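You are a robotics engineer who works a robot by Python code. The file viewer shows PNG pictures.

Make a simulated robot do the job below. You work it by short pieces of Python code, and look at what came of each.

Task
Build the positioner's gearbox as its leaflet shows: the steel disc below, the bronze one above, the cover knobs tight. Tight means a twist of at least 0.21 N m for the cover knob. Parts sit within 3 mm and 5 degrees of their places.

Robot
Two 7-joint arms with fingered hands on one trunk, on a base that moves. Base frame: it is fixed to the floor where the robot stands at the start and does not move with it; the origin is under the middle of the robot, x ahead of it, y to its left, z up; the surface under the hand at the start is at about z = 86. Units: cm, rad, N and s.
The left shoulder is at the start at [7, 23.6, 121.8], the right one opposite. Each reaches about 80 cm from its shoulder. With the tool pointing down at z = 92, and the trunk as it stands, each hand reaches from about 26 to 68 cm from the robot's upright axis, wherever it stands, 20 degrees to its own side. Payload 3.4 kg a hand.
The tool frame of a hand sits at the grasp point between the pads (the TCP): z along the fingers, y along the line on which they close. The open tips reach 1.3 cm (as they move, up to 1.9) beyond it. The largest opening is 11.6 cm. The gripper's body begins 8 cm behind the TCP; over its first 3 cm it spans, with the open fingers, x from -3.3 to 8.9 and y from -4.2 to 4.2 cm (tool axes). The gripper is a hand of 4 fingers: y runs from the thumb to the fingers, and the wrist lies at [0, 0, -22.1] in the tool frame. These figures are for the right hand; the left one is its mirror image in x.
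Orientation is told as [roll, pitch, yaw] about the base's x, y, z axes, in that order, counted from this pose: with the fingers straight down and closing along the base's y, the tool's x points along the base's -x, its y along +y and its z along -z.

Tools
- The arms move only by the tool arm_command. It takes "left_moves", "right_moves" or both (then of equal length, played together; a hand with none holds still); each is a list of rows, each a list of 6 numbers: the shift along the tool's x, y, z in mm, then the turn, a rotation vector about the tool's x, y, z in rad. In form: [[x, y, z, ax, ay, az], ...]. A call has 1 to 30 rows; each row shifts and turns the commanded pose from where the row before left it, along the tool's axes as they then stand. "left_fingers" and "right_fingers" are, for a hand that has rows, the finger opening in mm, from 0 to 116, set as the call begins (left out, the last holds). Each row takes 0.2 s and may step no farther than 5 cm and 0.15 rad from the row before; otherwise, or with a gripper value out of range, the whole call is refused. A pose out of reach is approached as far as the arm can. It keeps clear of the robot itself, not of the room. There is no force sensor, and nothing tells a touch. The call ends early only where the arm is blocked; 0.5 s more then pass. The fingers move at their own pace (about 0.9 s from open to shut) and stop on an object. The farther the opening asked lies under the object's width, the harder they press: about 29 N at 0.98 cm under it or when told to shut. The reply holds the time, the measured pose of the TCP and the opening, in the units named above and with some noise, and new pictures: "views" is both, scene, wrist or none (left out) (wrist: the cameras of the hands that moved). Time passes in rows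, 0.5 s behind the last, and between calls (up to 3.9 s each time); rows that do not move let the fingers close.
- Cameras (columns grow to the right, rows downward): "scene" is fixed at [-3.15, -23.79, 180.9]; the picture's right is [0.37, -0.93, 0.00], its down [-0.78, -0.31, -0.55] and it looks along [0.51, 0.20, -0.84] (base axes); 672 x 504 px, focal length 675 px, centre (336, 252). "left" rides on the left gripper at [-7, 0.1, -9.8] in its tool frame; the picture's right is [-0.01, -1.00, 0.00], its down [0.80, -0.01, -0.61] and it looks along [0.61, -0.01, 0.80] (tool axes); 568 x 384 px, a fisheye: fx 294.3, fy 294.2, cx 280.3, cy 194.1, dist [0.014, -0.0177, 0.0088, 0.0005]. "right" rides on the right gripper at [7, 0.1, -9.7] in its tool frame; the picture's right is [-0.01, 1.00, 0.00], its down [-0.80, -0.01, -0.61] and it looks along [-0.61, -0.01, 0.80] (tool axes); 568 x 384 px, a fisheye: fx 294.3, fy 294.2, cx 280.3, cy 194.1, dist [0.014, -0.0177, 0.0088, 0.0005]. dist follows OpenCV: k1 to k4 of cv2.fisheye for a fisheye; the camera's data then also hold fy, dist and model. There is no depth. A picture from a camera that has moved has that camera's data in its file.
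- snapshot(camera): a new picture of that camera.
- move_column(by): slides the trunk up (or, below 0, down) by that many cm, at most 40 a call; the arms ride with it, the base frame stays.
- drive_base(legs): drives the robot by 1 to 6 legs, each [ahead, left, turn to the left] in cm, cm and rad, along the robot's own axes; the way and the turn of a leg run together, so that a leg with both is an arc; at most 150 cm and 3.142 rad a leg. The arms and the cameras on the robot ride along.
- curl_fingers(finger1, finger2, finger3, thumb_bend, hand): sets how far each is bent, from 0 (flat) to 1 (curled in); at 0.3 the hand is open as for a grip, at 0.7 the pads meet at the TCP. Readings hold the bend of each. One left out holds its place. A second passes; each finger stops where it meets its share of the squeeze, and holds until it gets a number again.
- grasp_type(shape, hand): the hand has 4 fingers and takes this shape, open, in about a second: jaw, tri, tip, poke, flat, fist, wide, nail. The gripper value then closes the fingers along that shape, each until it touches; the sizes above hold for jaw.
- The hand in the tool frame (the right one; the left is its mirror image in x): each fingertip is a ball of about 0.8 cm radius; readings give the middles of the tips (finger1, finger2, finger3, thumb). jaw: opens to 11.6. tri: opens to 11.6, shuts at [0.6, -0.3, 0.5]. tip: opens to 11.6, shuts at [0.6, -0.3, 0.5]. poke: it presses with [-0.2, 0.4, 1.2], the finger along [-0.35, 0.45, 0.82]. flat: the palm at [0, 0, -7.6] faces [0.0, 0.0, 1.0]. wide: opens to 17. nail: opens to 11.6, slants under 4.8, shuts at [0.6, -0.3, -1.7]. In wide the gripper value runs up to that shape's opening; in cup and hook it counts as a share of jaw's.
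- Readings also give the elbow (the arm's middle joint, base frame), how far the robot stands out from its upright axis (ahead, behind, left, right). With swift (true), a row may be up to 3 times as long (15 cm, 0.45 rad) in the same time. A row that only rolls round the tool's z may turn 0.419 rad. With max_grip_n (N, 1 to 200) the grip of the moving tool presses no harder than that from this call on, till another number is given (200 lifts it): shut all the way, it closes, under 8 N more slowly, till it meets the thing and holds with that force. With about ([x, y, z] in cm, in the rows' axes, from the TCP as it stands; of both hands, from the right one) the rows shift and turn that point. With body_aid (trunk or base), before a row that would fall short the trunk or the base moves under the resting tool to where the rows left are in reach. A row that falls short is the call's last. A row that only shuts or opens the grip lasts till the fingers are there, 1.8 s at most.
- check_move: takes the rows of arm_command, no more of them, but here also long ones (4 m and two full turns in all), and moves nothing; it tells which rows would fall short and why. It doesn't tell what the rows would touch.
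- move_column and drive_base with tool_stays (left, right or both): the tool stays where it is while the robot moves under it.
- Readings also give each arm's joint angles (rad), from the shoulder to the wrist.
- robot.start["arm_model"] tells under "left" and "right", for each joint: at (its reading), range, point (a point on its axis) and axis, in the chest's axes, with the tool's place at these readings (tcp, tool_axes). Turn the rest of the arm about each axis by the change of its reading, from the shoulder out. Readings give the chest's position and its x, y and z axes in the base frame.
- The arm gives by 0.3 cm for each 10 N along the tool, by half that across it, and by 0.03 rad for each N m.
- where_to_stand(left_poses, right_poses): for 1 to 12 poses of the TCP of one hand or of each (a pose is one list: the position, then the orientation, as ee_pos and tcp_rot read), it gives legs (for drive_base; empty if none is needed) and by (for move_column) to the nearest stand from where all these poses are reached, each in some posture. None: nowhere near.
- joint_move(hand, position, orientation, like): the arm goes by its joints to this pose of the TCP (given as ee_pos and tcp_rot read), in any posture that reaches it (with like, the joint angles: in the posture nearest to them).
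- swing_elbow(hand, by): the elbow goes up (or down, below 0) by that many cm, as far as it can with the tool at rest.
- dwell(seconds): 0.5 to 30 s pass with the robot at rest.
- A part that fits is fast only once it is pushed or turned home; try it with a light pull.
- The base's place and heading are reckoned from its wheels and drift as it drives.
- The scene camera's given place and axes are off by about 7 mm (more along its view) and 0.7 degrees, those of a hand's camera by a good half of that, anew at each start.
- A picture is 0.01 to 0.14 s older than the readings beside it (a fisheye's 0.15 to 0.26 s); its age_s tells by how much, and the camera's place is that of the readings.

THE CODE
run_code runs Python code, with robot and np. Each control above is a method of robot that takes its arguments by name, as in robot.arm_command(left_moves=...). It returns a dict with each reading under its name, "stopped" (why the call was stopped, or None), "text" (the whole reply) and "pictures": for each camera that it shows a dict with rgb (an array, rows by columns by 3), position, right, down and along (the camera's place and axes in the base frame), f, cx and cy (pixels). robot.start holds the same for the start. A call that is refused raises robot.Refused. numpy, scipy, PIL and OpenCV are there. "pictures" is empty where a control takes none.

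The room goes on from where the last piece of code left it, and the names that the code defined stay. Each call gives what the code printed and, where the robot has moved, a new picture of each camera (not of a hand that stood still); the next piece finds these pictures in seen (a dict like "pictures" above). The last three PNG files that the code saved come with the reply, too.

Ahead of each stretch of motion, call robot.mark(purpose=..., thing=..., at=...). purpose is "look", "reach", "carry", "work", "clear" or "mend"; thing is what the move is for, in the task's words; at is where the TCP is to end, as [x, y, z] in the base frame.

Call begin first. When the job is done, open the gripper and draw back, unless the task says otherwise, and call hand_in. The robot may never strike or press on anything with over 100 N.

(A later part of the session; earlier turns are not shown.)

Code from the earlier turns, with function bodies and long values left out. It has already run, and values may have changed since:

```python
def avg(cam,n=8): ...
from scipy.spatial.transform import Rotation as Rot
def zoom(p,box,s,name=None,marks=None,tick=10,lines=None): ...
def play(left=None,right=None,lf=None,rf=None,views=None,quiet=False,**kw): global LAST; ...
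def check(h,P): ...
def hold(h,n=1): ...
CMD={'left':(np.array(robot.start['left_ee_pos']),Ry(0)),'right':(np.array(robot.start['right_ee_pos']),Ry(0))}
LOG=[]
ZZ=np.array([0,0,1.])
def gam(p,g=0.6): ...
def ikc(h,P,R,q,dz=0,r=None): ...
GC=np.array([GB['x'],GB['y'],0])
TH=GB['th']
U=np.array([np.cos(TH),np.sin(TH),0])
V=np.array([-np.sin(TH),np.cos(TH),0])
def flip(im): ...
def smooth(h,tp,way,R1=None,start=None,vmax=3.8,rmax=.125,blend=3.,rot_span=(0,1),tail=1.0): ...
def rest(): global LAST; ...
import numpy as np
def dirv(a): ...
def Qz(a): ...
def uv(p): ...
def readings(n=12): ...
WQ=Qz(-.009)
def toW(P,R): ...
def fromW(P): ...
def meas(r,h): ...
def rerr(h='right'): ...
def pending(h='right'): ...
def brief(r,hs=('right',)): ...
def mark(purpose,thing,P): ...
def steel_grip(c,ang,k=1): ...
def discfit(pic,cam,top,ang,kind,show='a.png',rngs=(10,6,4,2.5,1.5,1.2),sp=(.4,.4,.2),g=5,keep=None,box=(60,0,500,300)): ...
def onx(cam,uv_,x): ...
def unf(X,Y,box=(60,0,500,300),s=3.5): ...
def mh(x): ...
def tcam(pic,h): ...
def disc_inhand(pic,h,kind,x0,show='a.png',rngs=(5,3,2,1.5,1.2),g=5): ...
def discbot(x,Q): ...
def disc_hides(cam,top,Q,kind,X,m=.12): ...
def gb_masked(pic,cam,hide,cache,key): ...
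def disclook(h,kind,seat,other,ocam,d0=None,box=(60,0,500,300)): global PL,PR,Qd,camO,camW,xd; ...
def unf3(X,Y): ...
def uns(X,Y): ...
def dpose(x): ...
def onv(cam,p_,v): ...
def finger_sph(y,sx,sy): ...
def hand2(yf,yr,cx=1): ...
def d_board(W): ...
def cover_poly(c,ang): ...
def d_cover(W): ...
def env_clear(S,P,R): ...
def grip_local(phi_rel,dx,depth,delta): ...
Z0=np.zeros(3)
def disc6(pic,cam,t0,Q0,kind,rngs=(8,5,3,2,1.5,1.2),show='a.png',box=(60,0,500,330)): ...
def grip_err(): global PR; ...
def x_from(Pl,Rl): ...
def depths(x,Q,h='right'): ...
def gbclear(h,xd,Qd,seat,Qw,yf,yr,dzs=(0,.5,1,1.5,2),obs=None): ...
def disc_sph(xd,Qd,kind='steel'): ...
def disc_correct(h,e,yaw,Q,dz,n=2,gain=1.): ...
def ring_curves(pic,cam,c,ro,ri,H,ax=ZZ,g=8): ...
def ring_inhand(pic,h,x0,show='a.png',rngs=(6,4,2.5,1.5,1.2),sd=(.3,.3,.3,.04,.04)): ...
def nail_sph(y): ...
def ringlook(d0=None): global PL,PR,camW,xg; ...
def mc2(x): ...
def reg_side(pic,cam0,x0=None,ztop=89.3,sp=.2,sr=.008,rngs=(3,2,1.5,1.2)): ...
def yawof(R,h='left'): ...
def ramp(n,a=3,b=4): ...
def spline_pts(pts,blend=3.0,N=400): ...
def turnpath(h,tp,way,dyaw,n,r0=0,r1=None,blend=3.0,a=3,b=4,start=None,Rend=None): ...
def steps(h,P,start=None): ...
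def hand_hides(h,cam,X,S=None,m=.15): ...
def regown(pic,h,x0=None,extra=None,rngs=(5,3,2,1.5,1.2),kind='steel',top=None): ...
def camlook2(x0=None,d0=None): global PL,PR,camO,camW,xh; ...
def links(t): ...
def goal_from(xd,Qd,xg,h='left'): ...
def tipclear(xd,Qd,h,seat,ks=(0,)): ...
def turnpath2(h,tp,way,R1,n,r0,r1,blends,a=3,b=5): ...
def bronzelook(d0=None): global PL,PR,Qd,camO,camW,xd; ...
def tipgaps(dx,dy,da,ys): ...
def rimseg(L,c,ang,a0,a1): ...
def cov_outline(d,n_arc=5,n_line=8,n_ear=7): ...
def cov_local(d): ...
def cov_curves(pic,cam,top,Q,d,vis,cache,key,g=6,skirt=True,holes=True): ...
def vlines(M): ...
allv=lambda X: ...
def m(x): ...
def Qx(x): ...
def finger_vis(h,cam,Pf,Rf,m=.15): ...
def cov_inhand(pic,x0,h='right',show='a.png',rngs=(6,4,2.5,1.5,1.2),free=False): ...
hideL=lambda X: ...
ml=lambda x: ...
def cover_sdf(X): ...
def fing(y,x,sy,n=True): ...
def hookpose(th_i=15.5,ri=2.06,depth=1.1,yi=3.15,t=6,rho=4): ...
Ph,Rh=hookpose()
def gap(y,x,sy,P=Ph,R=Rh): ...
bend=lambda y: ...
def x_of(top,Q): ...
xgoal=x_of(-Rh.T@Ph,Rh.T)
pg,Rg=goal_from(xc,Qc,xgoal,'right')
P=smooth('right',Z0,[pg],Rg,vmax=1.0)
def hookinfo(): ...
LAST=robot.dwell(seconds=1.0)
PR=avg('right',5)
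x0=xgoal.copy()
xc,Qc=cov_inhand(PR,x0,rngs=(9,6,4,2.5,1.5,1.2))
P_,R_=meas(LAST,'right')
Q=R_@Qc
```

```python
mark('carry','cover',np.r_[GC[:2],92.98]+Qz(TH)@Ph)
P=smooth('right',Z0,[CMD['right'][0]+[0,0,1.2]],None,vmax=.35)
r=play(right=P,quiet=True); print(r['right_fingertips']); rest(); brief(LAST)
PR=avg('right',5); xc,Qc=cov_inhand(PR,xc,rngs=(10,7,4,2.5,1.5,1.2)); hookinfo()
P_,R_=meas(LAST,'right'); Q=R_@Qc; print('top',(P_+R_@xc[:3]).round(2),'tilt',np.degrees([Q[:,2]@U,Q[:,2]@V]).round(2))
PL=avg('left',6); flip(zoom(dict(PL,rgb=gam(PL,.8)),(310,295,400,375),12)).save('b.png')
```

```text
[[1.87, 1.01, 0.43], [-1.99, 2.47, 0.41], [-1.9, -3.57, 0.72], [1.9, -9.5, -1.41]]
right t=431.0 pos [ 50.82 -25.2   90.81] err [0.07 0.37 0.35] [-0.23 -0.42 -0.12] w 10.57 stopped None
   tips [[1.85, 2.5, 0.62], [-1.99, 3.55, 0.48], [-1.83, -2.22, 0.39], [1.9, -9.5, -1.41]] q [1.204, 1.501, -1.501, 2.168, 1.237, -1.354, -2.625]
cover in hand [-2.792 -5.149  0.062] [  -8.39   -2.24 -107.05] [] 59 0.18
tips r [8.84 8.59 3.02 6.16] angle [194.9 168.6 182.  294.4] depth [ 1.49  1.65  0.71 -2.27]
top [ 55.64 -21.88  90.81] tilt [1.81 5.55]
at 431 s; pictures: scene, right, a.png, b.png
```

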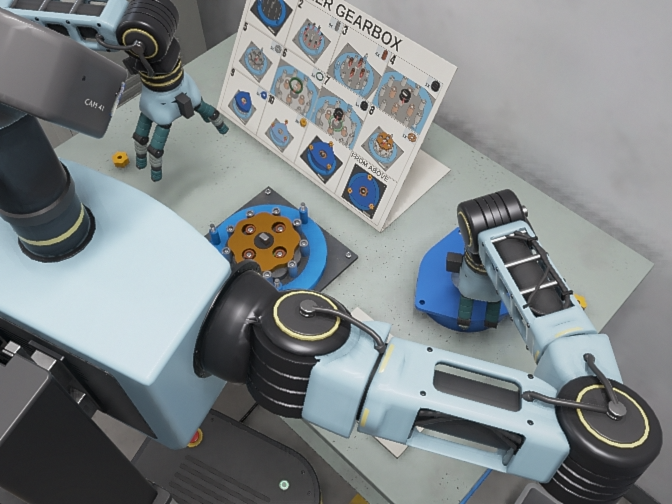

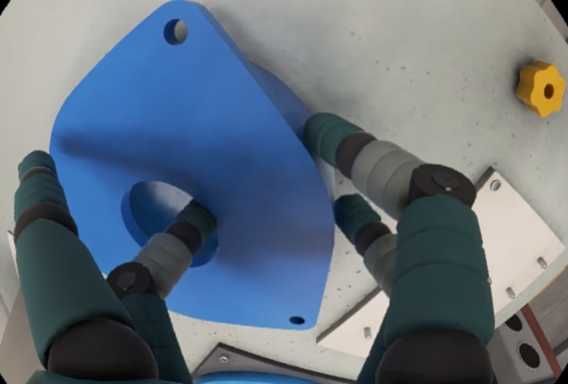

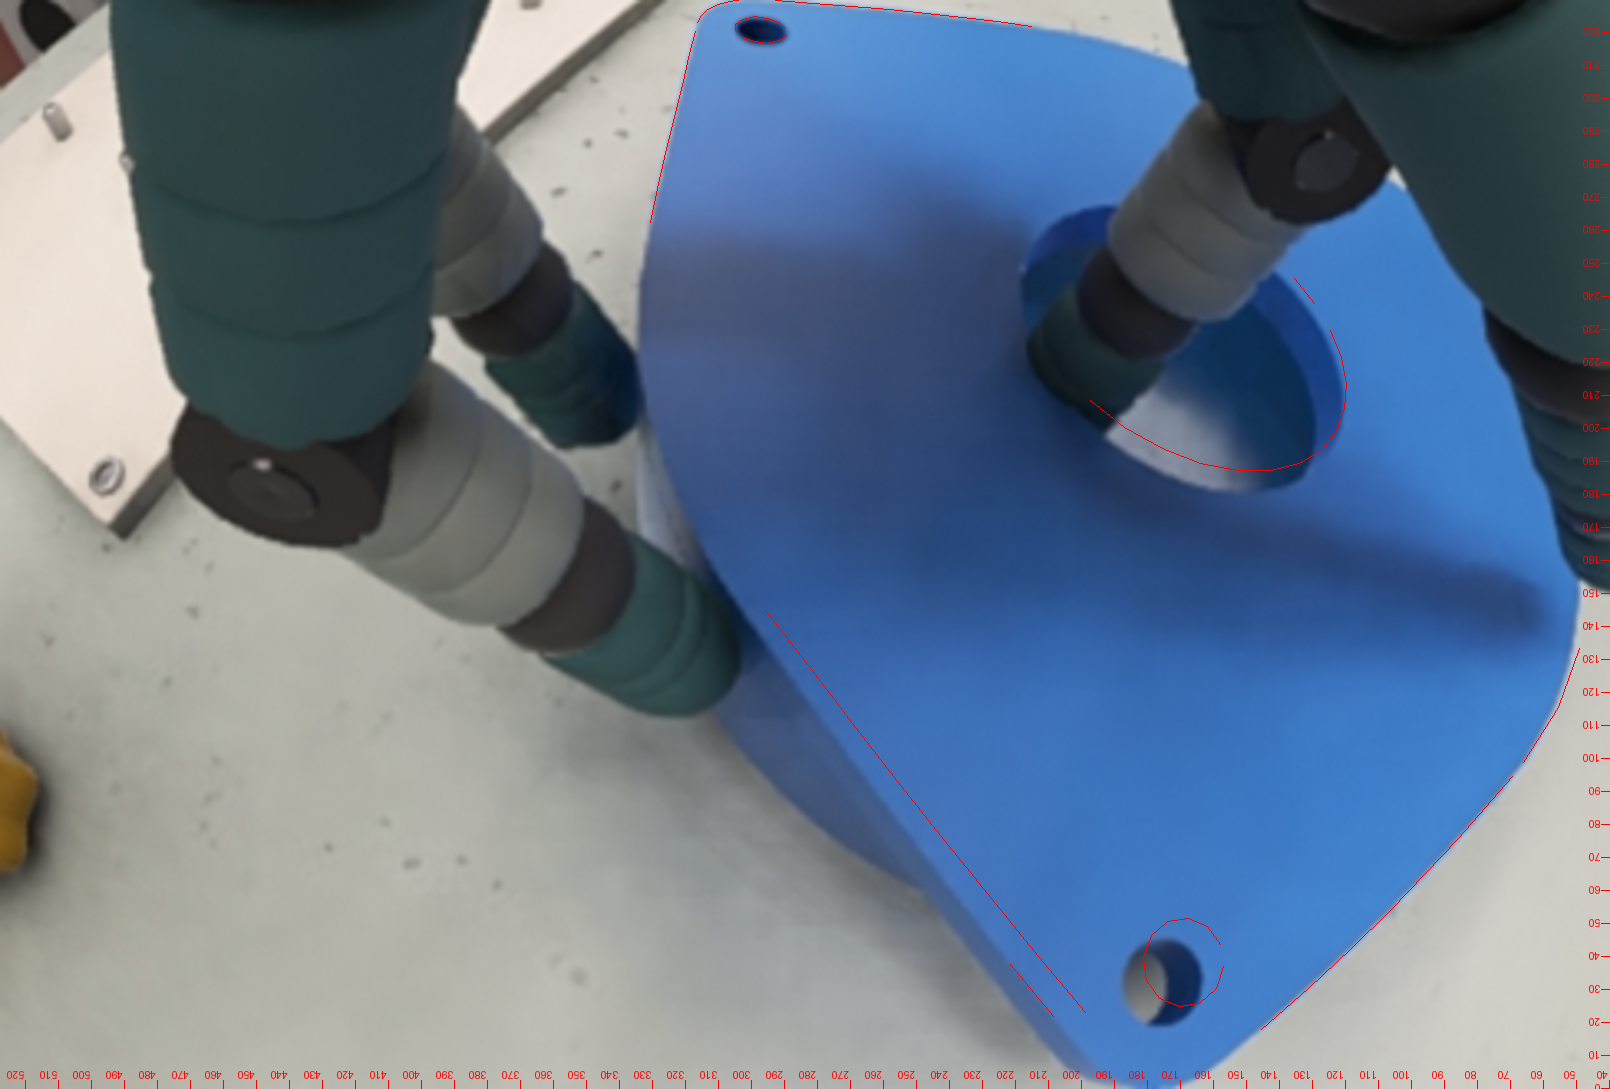

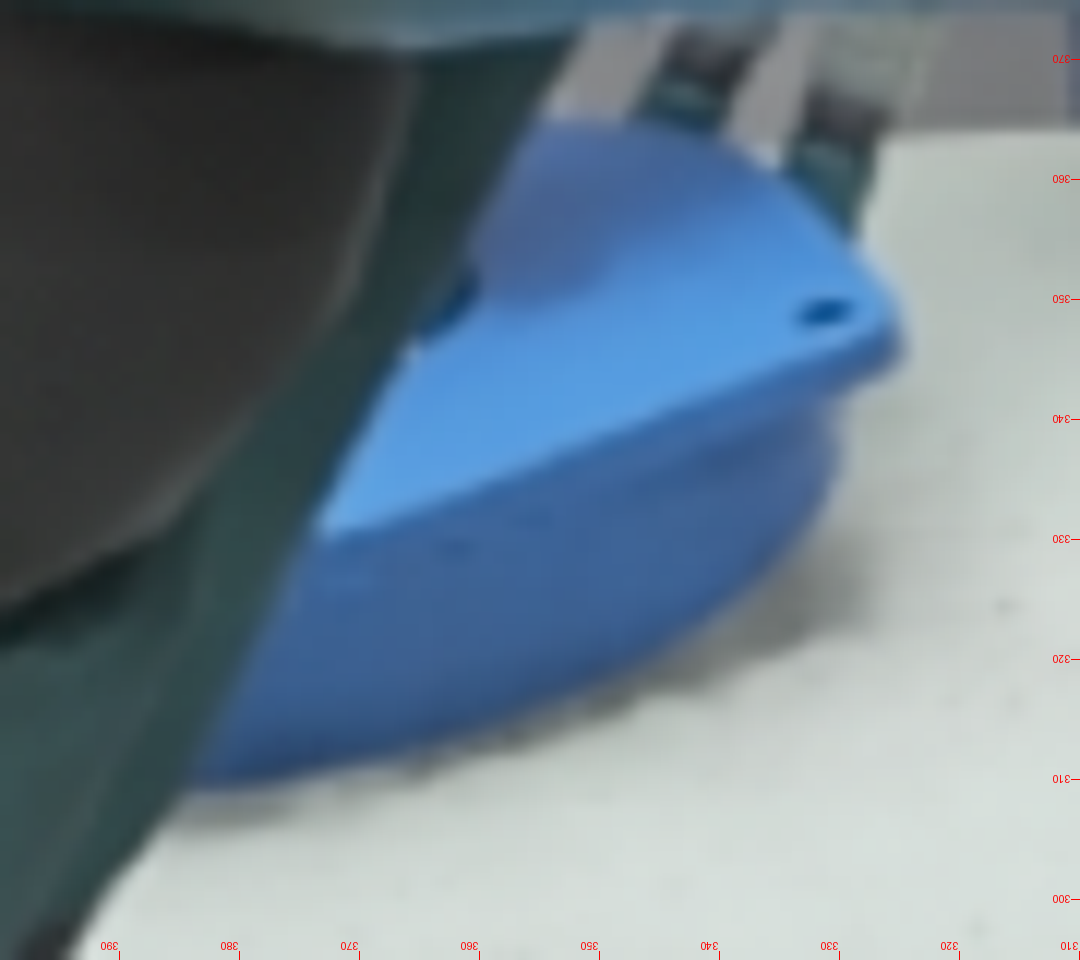

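```python
def cov_multi(pic,x0,h='right',spread=((0,0,0),(0,.5,0),(0,-.5,0),(0,0,.4),(0,0,-.4),(.4,0,0),(-.4,0,0)),show='a.png'):
    import io,contextlib,re
    best=None
    for s_ in spread:
        y=np.array(x0,float); y[:3]+=s_; b=io.StringIO()
        with contextlib.redirect_stdout(b):
            y,Q=cov_inhand(pic,y,h,show=None,rngs=(12,8,5,3,2)); y,Q=cov_inhand(pic,y,h,show=None,rngs=(3,2,1.5,1.2))
        n=int(b.getvalue().strip().split()[-2])
        if best is None or n>best[0]: best=(n,y)
    return cov_inhand(pic,best[1],h,show=show,rngs=(2,1.5,1.2))
xc,Qc=cov_multi(PR,xc); hookinfo()
P_,R_=meas(LAST,'right'); Q=R_@Qc; print('top',(P_+R_@xc[:3]).round(2),'tilt',np.degrees([Q[:,2]@U,Q[:,2]@V]).round(2))
print(LOG[-1]['text'][:200])
LAST=robot.dwell(seconds=.5); brief(LAST); print(LAST['right_bend'])
PR=avg('right',5); xc,Qc=cov_multi(PR,xc,show='b.png'); hookinfo()
P_,R_=meas(LAST,'right'); Q=R_@Qc; print('top',(P_+R_@xc[:3]).round(2),'tilt',np.degrees([Q[:,2]@U,Q[:,2]@V]).round(2))
```

```text
cover in hand [-2.626 -5.109  0.192] [  -8.55   -3.93 -106.69] [] 91 0.1
tips r [8.75 8.55 2.95 5.99] angle [194.5 168.  179.5 296.3] depth [ 1.25  1.53  0.57 -2.54]
top [ 55.63 -22.06  90.7 ] tilt [2.77 4.15]
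clock: 430.5
left_ee_pos: [55.94, 26.15, 100.97]
left_tcp_rot: [-0.002, -0.001, 1.186]
left_grip_width: 11.67
left_shape: wide
left_bend: [0.3, 0.3, 0.29, 0.3]
left_fingertips: [[-1.89, 6.64, 0.48], [
right t=431.5 pos [ 50.81 -25.09  90.9 ] err [0.07 0.48 0.44] [ 0.05 -0.34 -0.02] w 9.75 stopped None
   tips [[1.89, 1.57, 0.49], [-1.9, 3.23, 0.47], [-1.92, -2.06, 0.36], [1.9, -9.5, -1.41]] q [1.204, 1.501, -1.501, 2.162, 1.243, -1.353, -2.634]
[0.64, 0.53, 0.61, 0.0]
cover in hand [-2.587 -4.727  1.177] [  -4.2    -6.16 -105.58] [] 83 0.18
tips r [7.72 8.02 2.78 6.17] angle [199.2 169.  176.6 302. ] depth [-0.7  -0.19 -0.69 -3.4 ]
top [ 55.32 -22.11  89.8 ] tilt [ 0.22 -0.1 ]
at 431 s; pictures: scene, right, a.png, b.png
```

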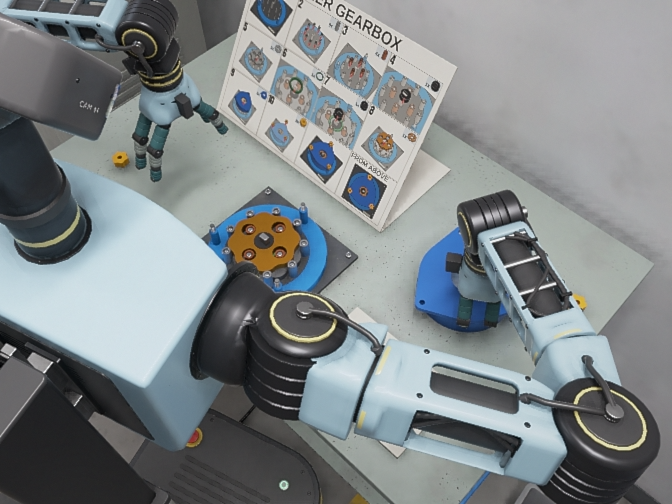

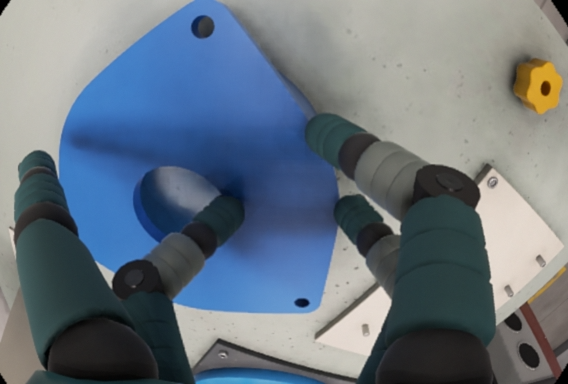

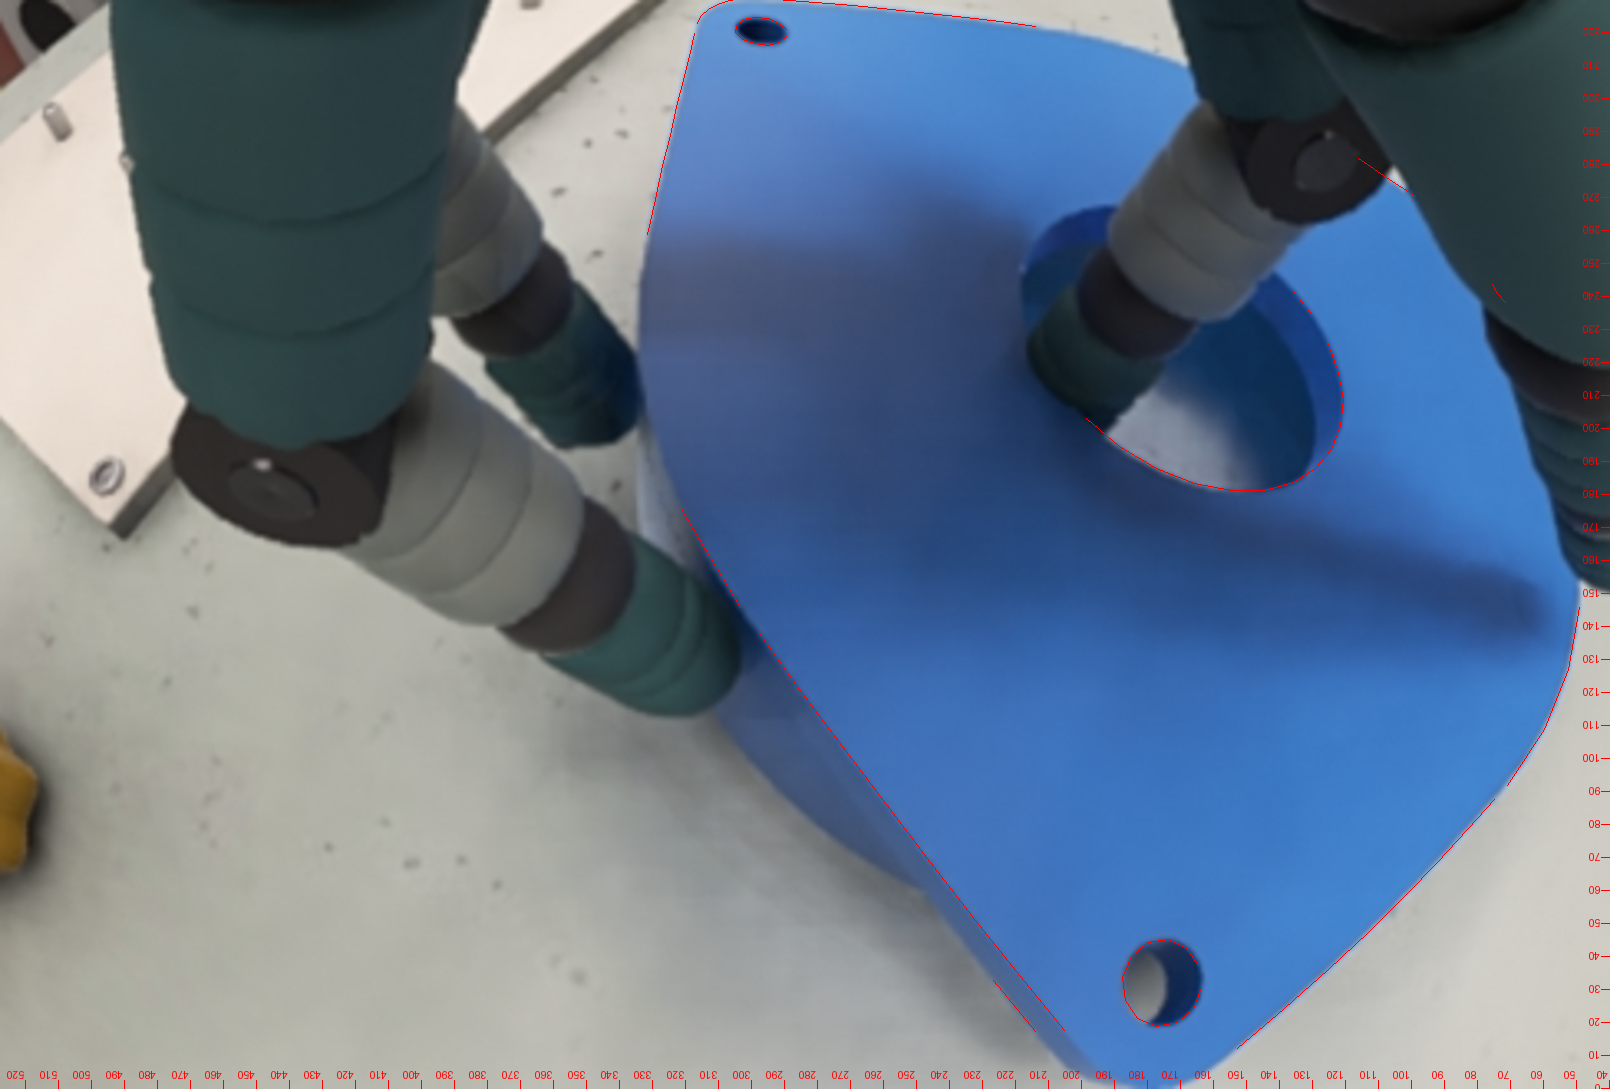

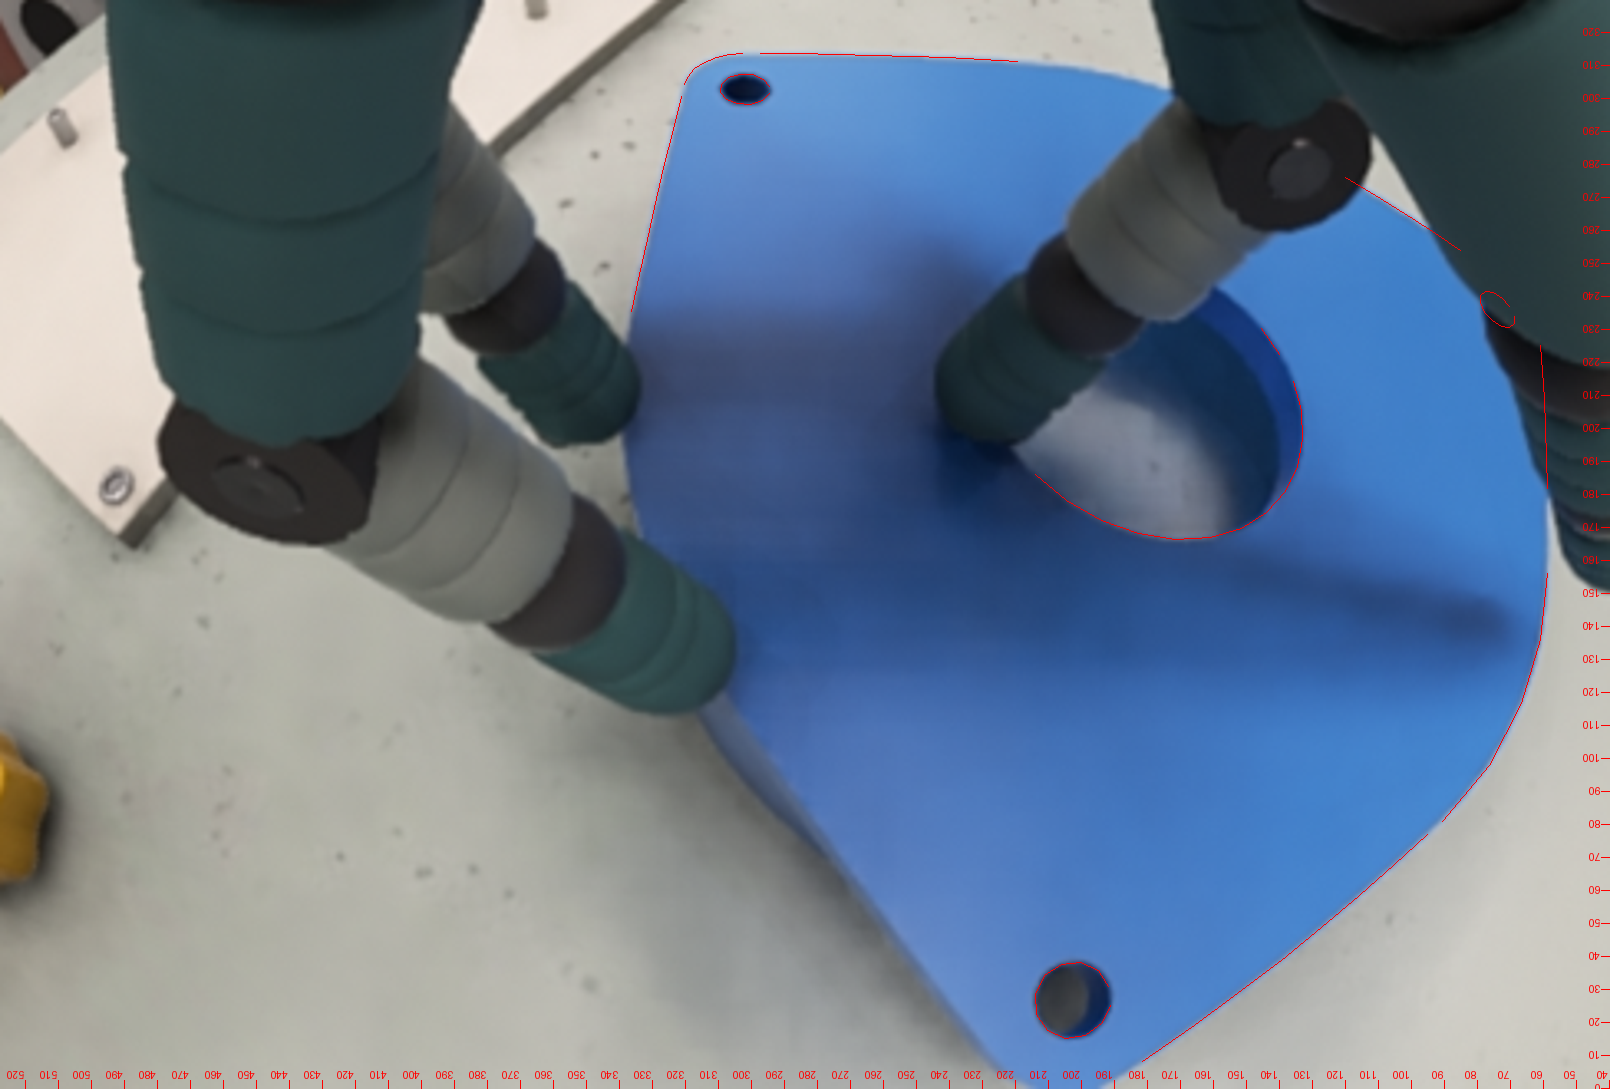

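```python
for r in LOG[-9:]:
    P_,R_=meas(r,'right'); print(r['clock'],P_.round(2),np.round(r['right_tcp_rot'],3),r['right_fingertips'],r['right_bend'],r['right_shape'])
print(CMD['right'][0])
print(robot.start['text'][:3000])
```

```text
408.8 [ 54.02 -15.08  96.51] [-0.001 -0.002  1.724] [[1.95, 2.61, -1.62], [-1.86, 2.58, -1.51], [-1.94, -2.61, -1.62], [1.93, -2.6, -1.61]] [0.61, 0.61, 0.6, 0.48] nail
412.7 [ 55.55 -22.85  90.59] [-0.006  0.002  1.434] [[1.94, 9.52, -1.42], [-1.99, 9.28, -1.23], [-1.91, -9.5, -1.39], [1.88, -9.43, -1.33]] [0.0, 0.0, 0.0, 0.0] wide
414.7 [ 55.63 -22.87  87.85] [ 0.003 -0.002  1.429] [[1.94, 9.52, -1.42], [-1.9, 9.43, -1.34], [-1.91, -9.5, -1.39], [1.88, -9.43, -1.33]] [0.0, 0.0, 0.0, 0.0] wide
415.9 [ 55.45 -22.8   88.07] [ 0.003 -0.002  1.429] [[1.94, 8.5, -0.68], [-1.95, 9.28, -1.24], [-1.9, -9.32, -1.28], [1.85, -8.66, -0.72]] [0.09, 0.0, 0.0, 0.23] wide
418.0 [ 55.56 -22.85  89.02] [ 0.003 -0.002  1.429] [[1.9, 7.94, -0.45], [-1.88, 8.7, -0.75], [-1.85, -8.76, -0.75], [1.87, -8.22, -0.51]] [0.15, 0.06, 0.05, 0.31] wide
420.6 [ 50.96 -25.06  92.28] [-0.075  0.104  1.686] [[1.89, 9.43, -1.38], [-1.95, 9.42, -1.33], [-1.9, -9.45, -1.3], [1.9, -9.5, -1.41]] [0.0, 0.0, 0.0, 0.0] wide
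422.0 [ 50.96 -25.11  92.27] [-0.075  0.104  1.685] [[1.94, 5.02, 0.95], [-1.96, 6.57, 0.47], [-1.83, -6.7, 0.46], [1.9, -9.5, -1.41]] [0.41, 0.3, 0.29, 0.0] fingers
425.3 [ 50.89 -25.2   89.25] [-0.071  0.106  1.685] [[1.94, 3.0, 0.53], [-1.93, 4.27, 0.52], [-1.85, -4.02, 0.53], [1.9, -9.5, -1.41]] [0.55, 0.47, 0.48, 0.0] fingers
430.5 [ 50.85 -25.12  90.53] [-0.064  0.109  1.686] [[1.87, 1.01, 0.43], [-1.99, 2.47, 0.41], [-1.9, -3.57, 0.72], [1.9, -9.5, -1.41]] [0.69, 0.58, 0.51, 0.0] fingers
[ 50.74694979 -25.57310809  90.46118391]
clock: 0.0
left_ee_pos: [56.62, 17.41, 119.86]
left_tcp_rot: [0.001, 0.002, -0.001]
left_grip_width: 11.59
left_shape: jaw
left_bend: [0.3, 0.3, 0.3, 0.3]
left_fingertips: [[-1.93, 6.6, 0.5], [1.91, 6.62, 0.51], [1.83, -6.54, 0.48], [-1.89, -6.66, 0.48]]
left_joint angles: [1.826, 0.384, -1.29, 0.981, -1.58, 2.012, -0.942]
left_elbow: [32.55, 31.4, 128.95]
right_ee_pos: [40.54, -28.37, 118.49]
right_tcp_rot: [0.0, 0.0, 0.001]
right_grip_width: 11.6
right_shape: jaw
right_bend: [0.3, 0.3, 0.3, 0.3]
right_fingertips: [[1.89, 6.54, 0.53], [-1.91, 6.6, 0.47], [-1.86, -6.62, 0.54], [1.97, -6.59, 0.51]]
right_joint angles: [-0.291, 2.229, 0.623, 1.894, 2.241, -1.583, -0.941]
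right_elbow: [14.47, -44.14, 138.53]
trunk travel left (down, up): [-72.5, 21.5]
robot x, y, heading: [0.11, -0.24, 0.003]
stands out: [66.2, 26.3, 38.5, 52.1]
chest position: [0.26, -0.12, 121.83]
chest axes: [[1.0, 0.0, -0.0028], [0.0, 1.0, 0.0006], [0.0028, -0.0006, 1.0]]
at 431 s; pictures: none, as the robot has not moved
```

```python
P_,R_=meas(LAST,'right'); CTOP=P_+R_@xc[:3]; CTOP[2]=89.88; CQ=R_@Qc; CQ2=Qz(np.arctan2(CQ[1,0],CQ[0,0])); print(CTOP,uv(CTOP),np.degrees(np.arctan2(CQ[:,0]@V,CQ[:,0]@U)))
def wedgepose(th=5,yc=4.45,depth=1.15):
    ey=dirv(np.radians(180-th)); ex=dirv(np.radians(270-th)); R=np.c_[ex,ey,-ZZ]
    return np.array([0,0,-depth])-R@np.array([0,-yc,.52]),R
Ph,Rh=wedgepose(); xgoal=x_of(-Rh.T@Ph,Rh.T); print(xgoal[:3].round(2),np.degrees(xgoal[3:]).round(2))
for y in(4.6,4.45,4.3,4,3.7,3.5,3.3):
    print(y,[round(gap(y,x_,sy,Ph,Rh),2) for sy in(-1,1) for x_ in(1.9,-1.9)],end=' ')
    S=np.vstack([fing(y,x_,-1) for x_ in(1.9,-1.9)]); W=Ph+S[:,:3]@Rh.T+[0,0,92.08+.9]; d_=np.abs(W-[0,0,90])-[.44,.69,2.45]; print('shaft',(np.linalg.norm(np.maximum(d_,0),axis=1)-S[:,3]).min().round(2))
Rg=CQ2@Rh; pg=CTOP+CQ2@Ph-np.array([.1,.4,0]); hv=pg+[0,0,2.7]; p,R=CMD['right']; print(yawof(Rg),hv-p)
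P=turnpath2('right',Z0,[p+[0,0,1.9],hv],Rg,7,1,7,(1.2,),a=1.5,b=3); print(steps('right',P)); print(check('right',P+[(pg,Rg)]))
for Pp,Rr in((pg,Rg),(np.r_[GC[:2],93.0]+Qz(TH)@Ph,Qz(TH)@Rh)):
    q,er,mg=ikc('right',fromW(Pp),WQ.T@Rr,np.array(LAST['right_joint angles'])); print(q.round(2),round(er,2),mg.min().round(2))
```

```text
[ 55.31995136 -22.11356415  89.88      ] [59.56757722  1.00522742] 44.6361791453739
[-0.   -4.45 -0.63] [  0.   0. -95.]
4.6 [np.float64(-0.14), np.float64(-0.14), np.float64(0.83), np.float64(0.83)] shaft 0.38
4.45 [np.float64(-0.12), np.float64(-0.12), np.float64(0.68), np.float64(0.68)] shaft 0.39
4.3 [np.float64(-0.11), np.float64(-0.11), np.float64(0.54), np.float64(0.54)] shaft 0.39
4 [np.float64(-0.14), np.float64(-0.14), np.float64(0.25), np.float64(0.25)] shaft 0.37
3.7 [np.float64(-0.21), np.float64(-0.21), np.float64(-0.05), np.float64(-0.05)] shaft 0.39
3.5 [np.float64(-0.27), np.float64(-0.27), np.float64(-0.24), np.float64(-0.24)] shaft 0.42
3.3 [np.float64(-0.36), np.float64(-0.36), np.float64(-0.44), np.float64(-0.44)] shaft 0.47
129.6361791453739 [0.21474887 1.76734275 1.48881609]
(np.float64(0.6516439168603629), np.float64(0.0553028822036322))
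every row is in reach
right fingertips at the last pose, as now bent (base frame): [[50.5, -25.2, 88.9], [47.8, -22.0, 88.9], [52.9, -20.4, 89.0], [61.1, -21.8, 90.8]]
[ 1.05  1.42 -1.36  2.04  1.35 -1.36 -2.89] 0.0 0.11
[ 1.55  0.32 -1.82  2.1   1.44 -1.38 -0.95] 0.0 0.41
at 431 s; pictures: scene
```

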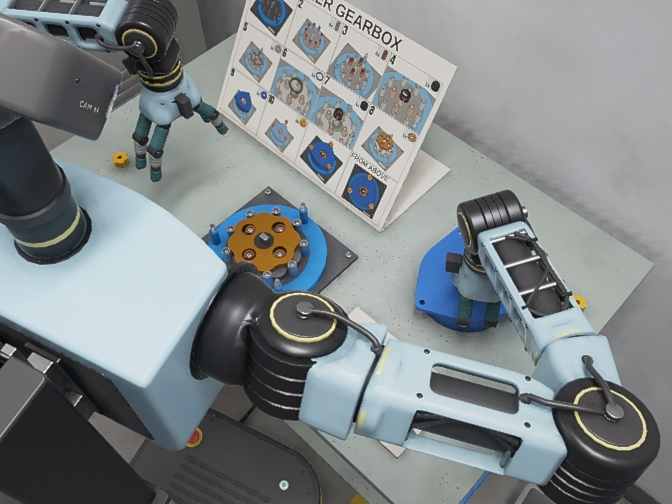

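```python
mark('mend','cover',pg)
r=play(right=P,rf=72,quiet=True); rest(); brief(LAST); print(LAST['right_bend'],LAST['right_shape'])
P_,R_=meas(LAST,'right'); x0=x_of(R_.T@(CTOP-P_),R_.T@CQ2); PR=avg('right',5); xc,Qc=cov_multi(PR,x0,spread=((0,0,0),(0,.4,0),(0,-.4,0))); hookinfo()
```

```text
right t=434.6 pos [ 51.01 -23.33  91.91] err [ 0.05  0.48 -0.04] [-0.22 -0.25  0.15] w 7.23 stopped None
   tips [[1.92, 4.38, 0.48], [-2.0, 4.41, 0.41], [-1.87, -4.41, 0.5], [1.88, -4.45, 0.48]] q [1.222, 1.452, -1.463, 2.101, 1.396, -1.408, -2.868]
[0.45, 0.45, 0.45, 0.45] wide
cover in hand [ 0.001 -4.433  2.082] [ -0.1   -0.54 -94.72] [] 90 0.1
tips r [9.02 9.07 1.89 1.86] angle [187.5 162.4  86.1 265.7] depth [-1.6  -1.64 -1.56 -1.62]
at 435 s; pictures: scene, right, a.png
```

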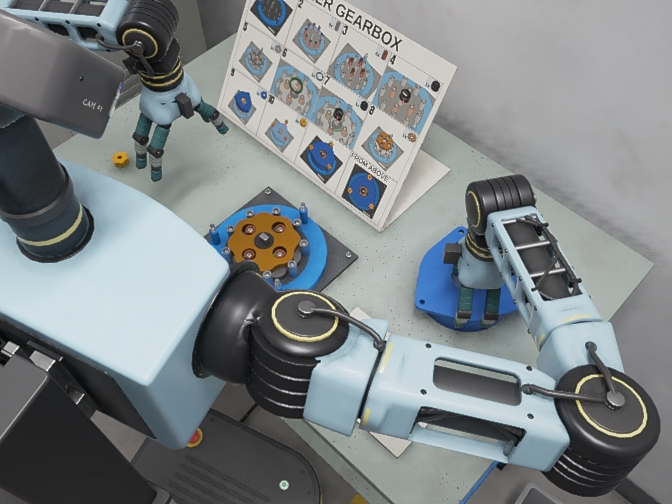

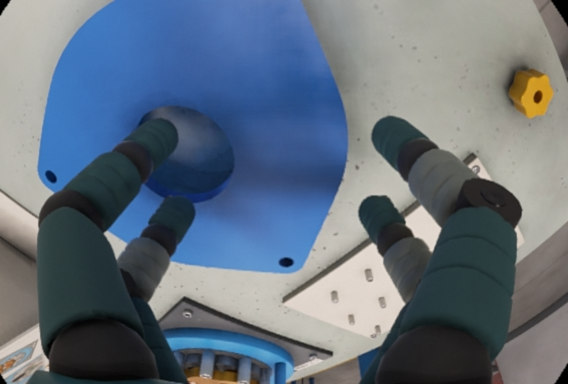

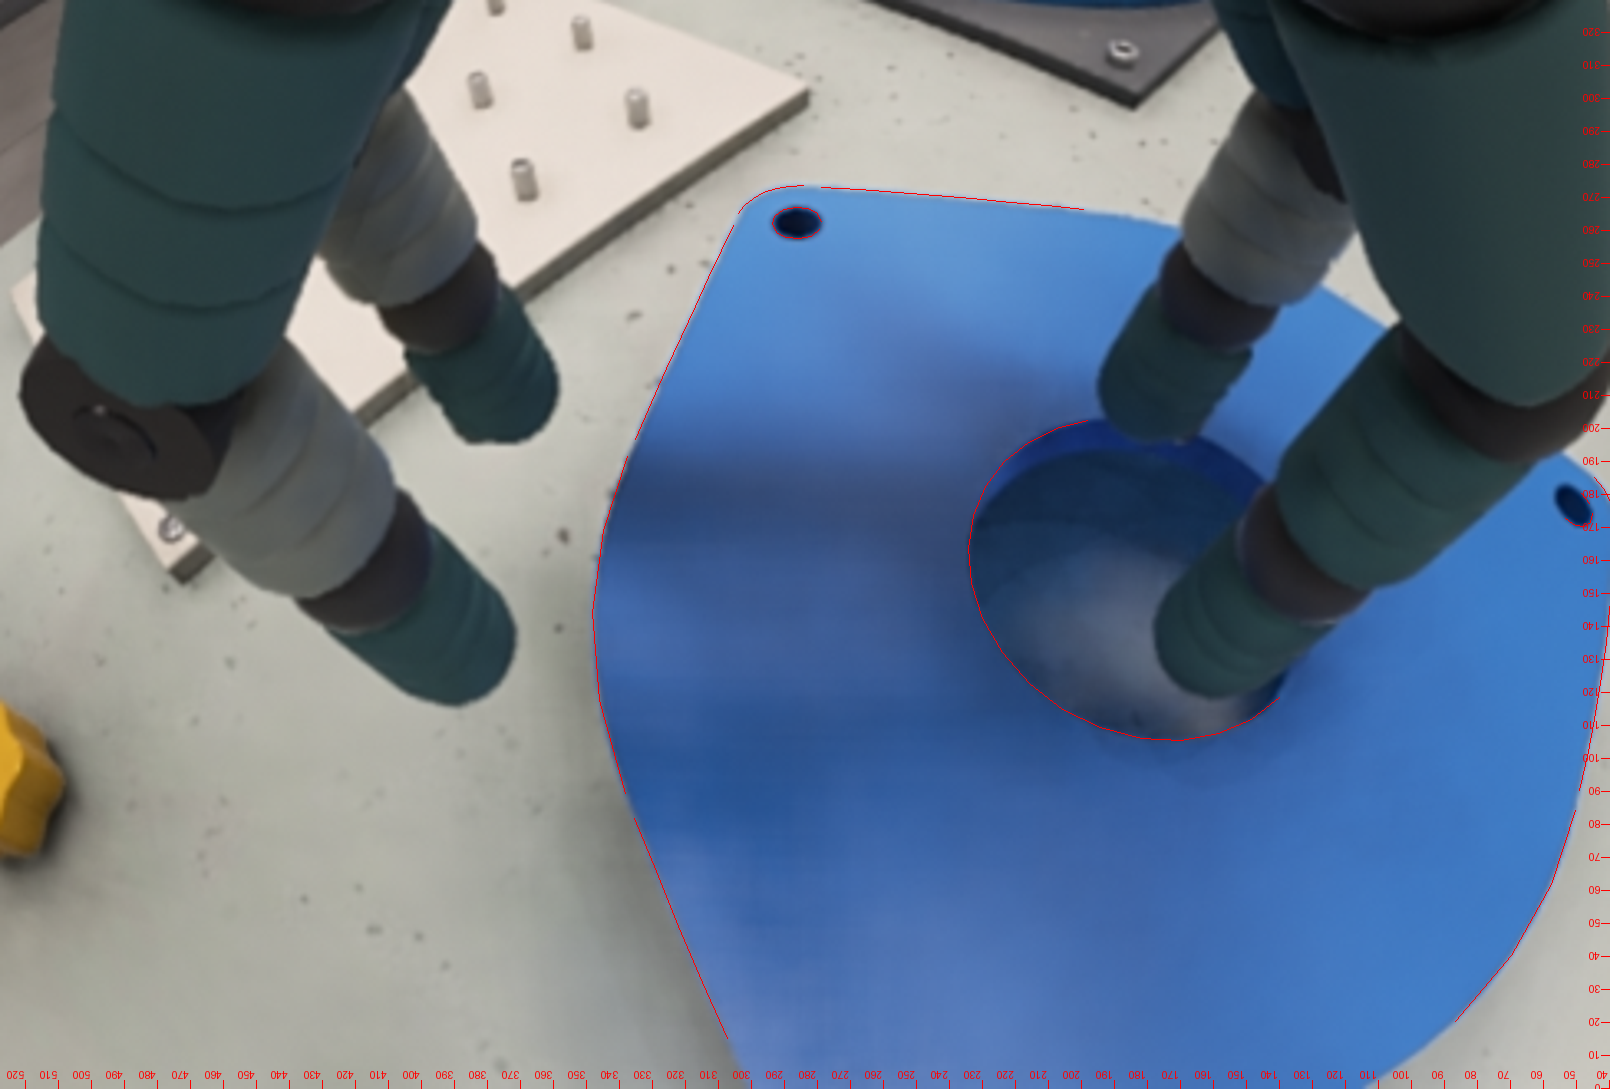

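```python
xgoal[:3]=[0,-4.53,-.7]
pg,Rg=goal_from(xc,Qc,xgoal,'right'); print((pg-CMD['right'][0]).round(2),np.degrees(Rot.from_matrix(Rg@CMD['right'][1].T).as_rotvec()).round(2))
P=smooth('right',Z0,[pg],Rg,vmax=.7); mark('reach','cover',pg)
r=play(right=P,quiet=True); rest(); brief(LAST)
PR=avg('right',5); xc,Qc=cov_multi(PR,xgoal,spread=((0,0,0),(0,0,.4),(0,0,.9))); hookinfo()
```

```text
[-0.1  -0.   -2.77] [ 0.48  0.25 -0.28]
right t=437.0 pos [ 51.22 -23.38  89.25] err [0.36 0.43 0.07] [-0.06 -0.06  0.37] w 7.07 stopped None
   tips [[1.92, 4.38, 0.48], [-2.0, 4.41, 0.41], [-1.87, -4.41, 0.5], [1.95, -4.47, 0.46]] q [1.173, 1.431, -1.494, 2.063, 1.365, -1.34, -2.876]
cover in hand [-0.007 -4.463 -0.675] [  0.07   0.26 -94.77] [] 91 0.1
tips r [9.05 9.1  1.87 1.95] angle [187.5 162.5  86.9 265.4] depth [1.15 1.07 1.17 1.14]
at 437 s; pictures: scene, right, a.png
```

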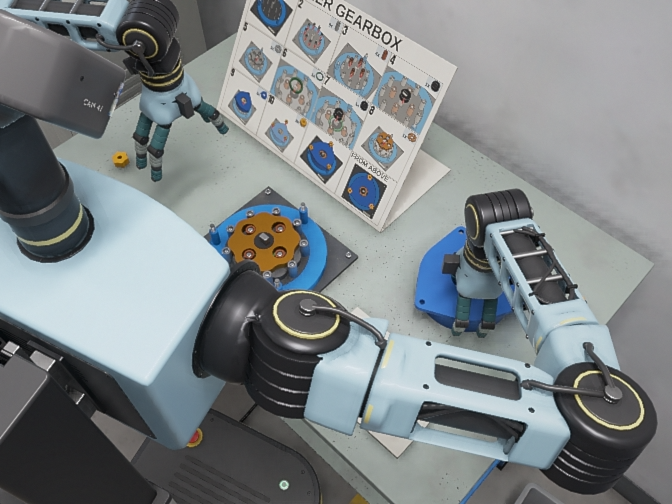

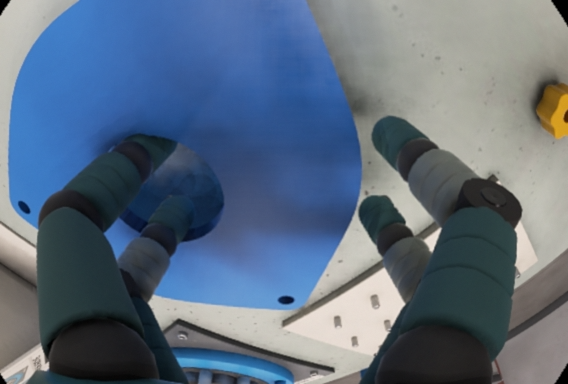

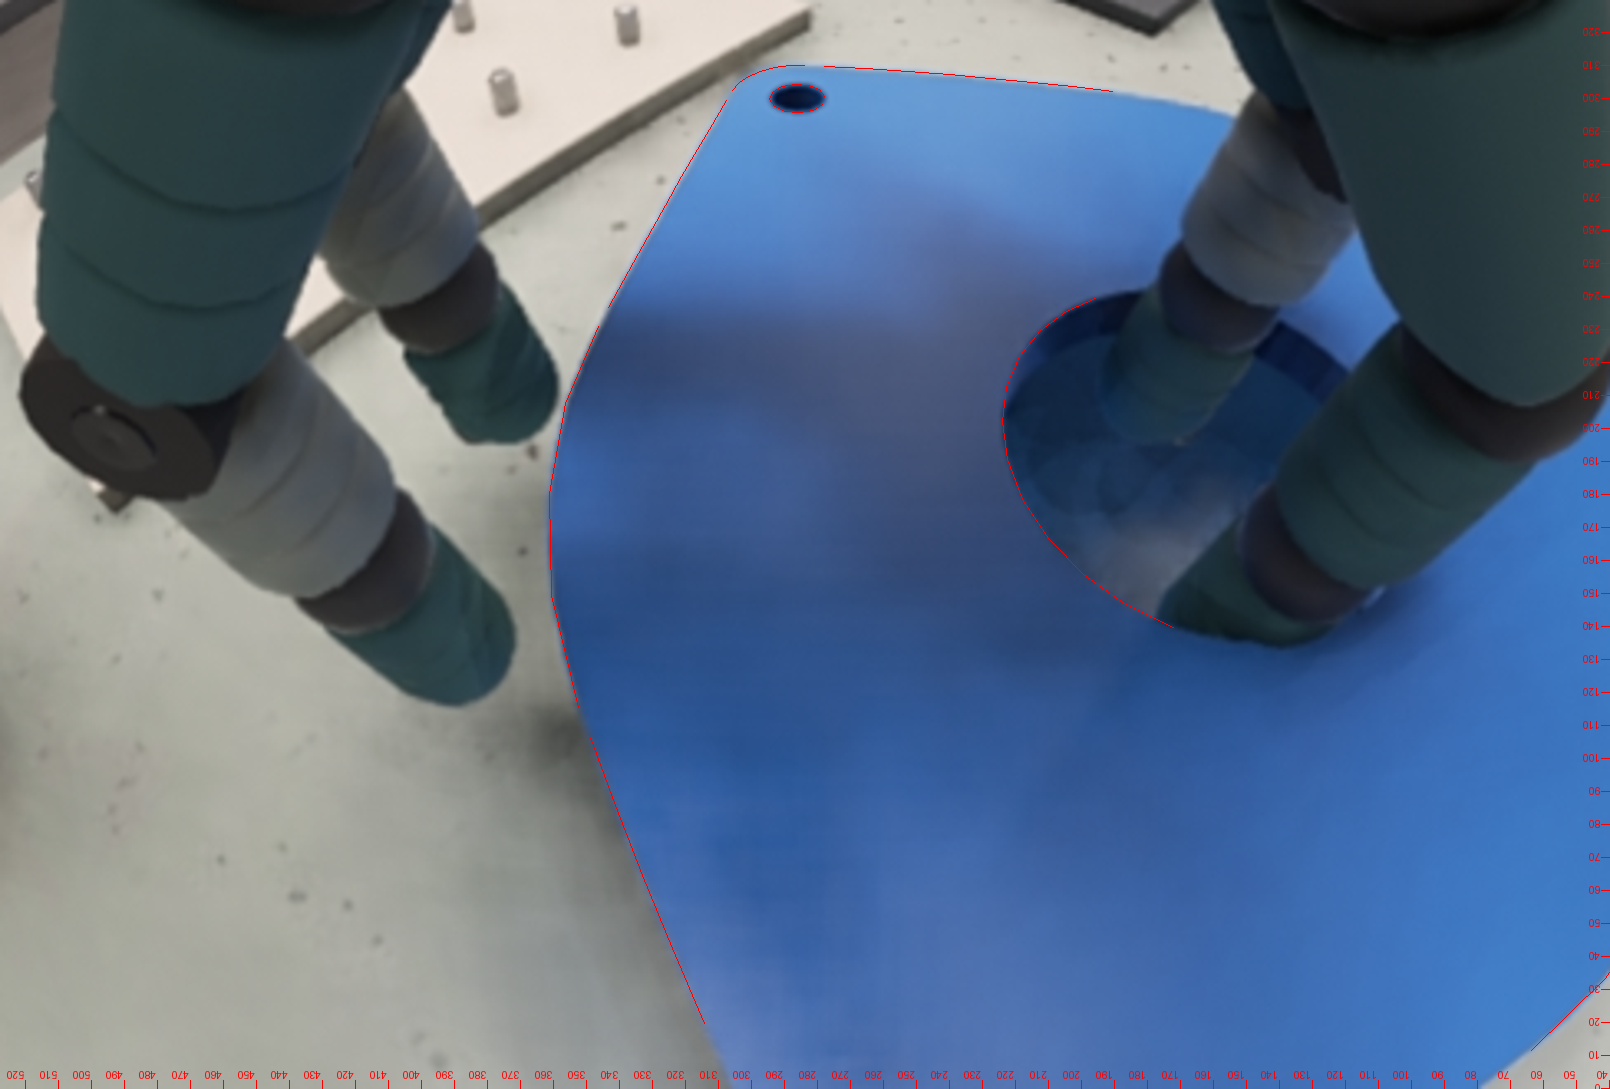

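```python
r=play(right=hold('right',2),rf=0,max_grip_n=200,quiet=True); print(r['right_fingertips']); rest(); brief(LAST)
PR=avg('right',5); xc,Qc=cov_multi(PR,xc,spread=((0,0,0),(0,.4,0),(0,-.4,0))); hookinfo()
P_,R_=meas(LAST,'right'); Q=R_@Qc; print('top',(P_+R_@xc[:3]).round(2),'tilt',np.degrees([Q[:,2]@U,Q[:,2]@V]).round(2))
```

```text
[[1.94, 3.56, 0.5], [-1.9, 3.52, 0.52], [-1.95, -3.84, 0.52], [1.83, -3.27, 0.48]]
right t=438.5 pos [ 51.11 -23.43  89.02] err [ 0.25  0.38 -0.16] [-0.25  0.36  0.26] w 4.64 stopped None
   tips [[1.86, 3.31, 0.41], [-1.88, 3.2, 0.42], [-1.91, -3.02, 0.32], [1.67, -2.89, 0.38]] q [1.173, 1.428, -1.496, 2.058, 1.365, -1.346, -2.875]
cover in hand [ 0.076 -4.394 -0.689] [  0.13   0.22 -94.52] [] 85 0.1
tips r [7.91 7.85 2.42 2.19] angle [188.5 161.  120.1 222. ] depth [1.09 1.08 1.   1.07]
top [ 55.34 -22.23  89.67] tilt [0.41 0.11]
at 439 s; pictures: scene, right, a.png
```

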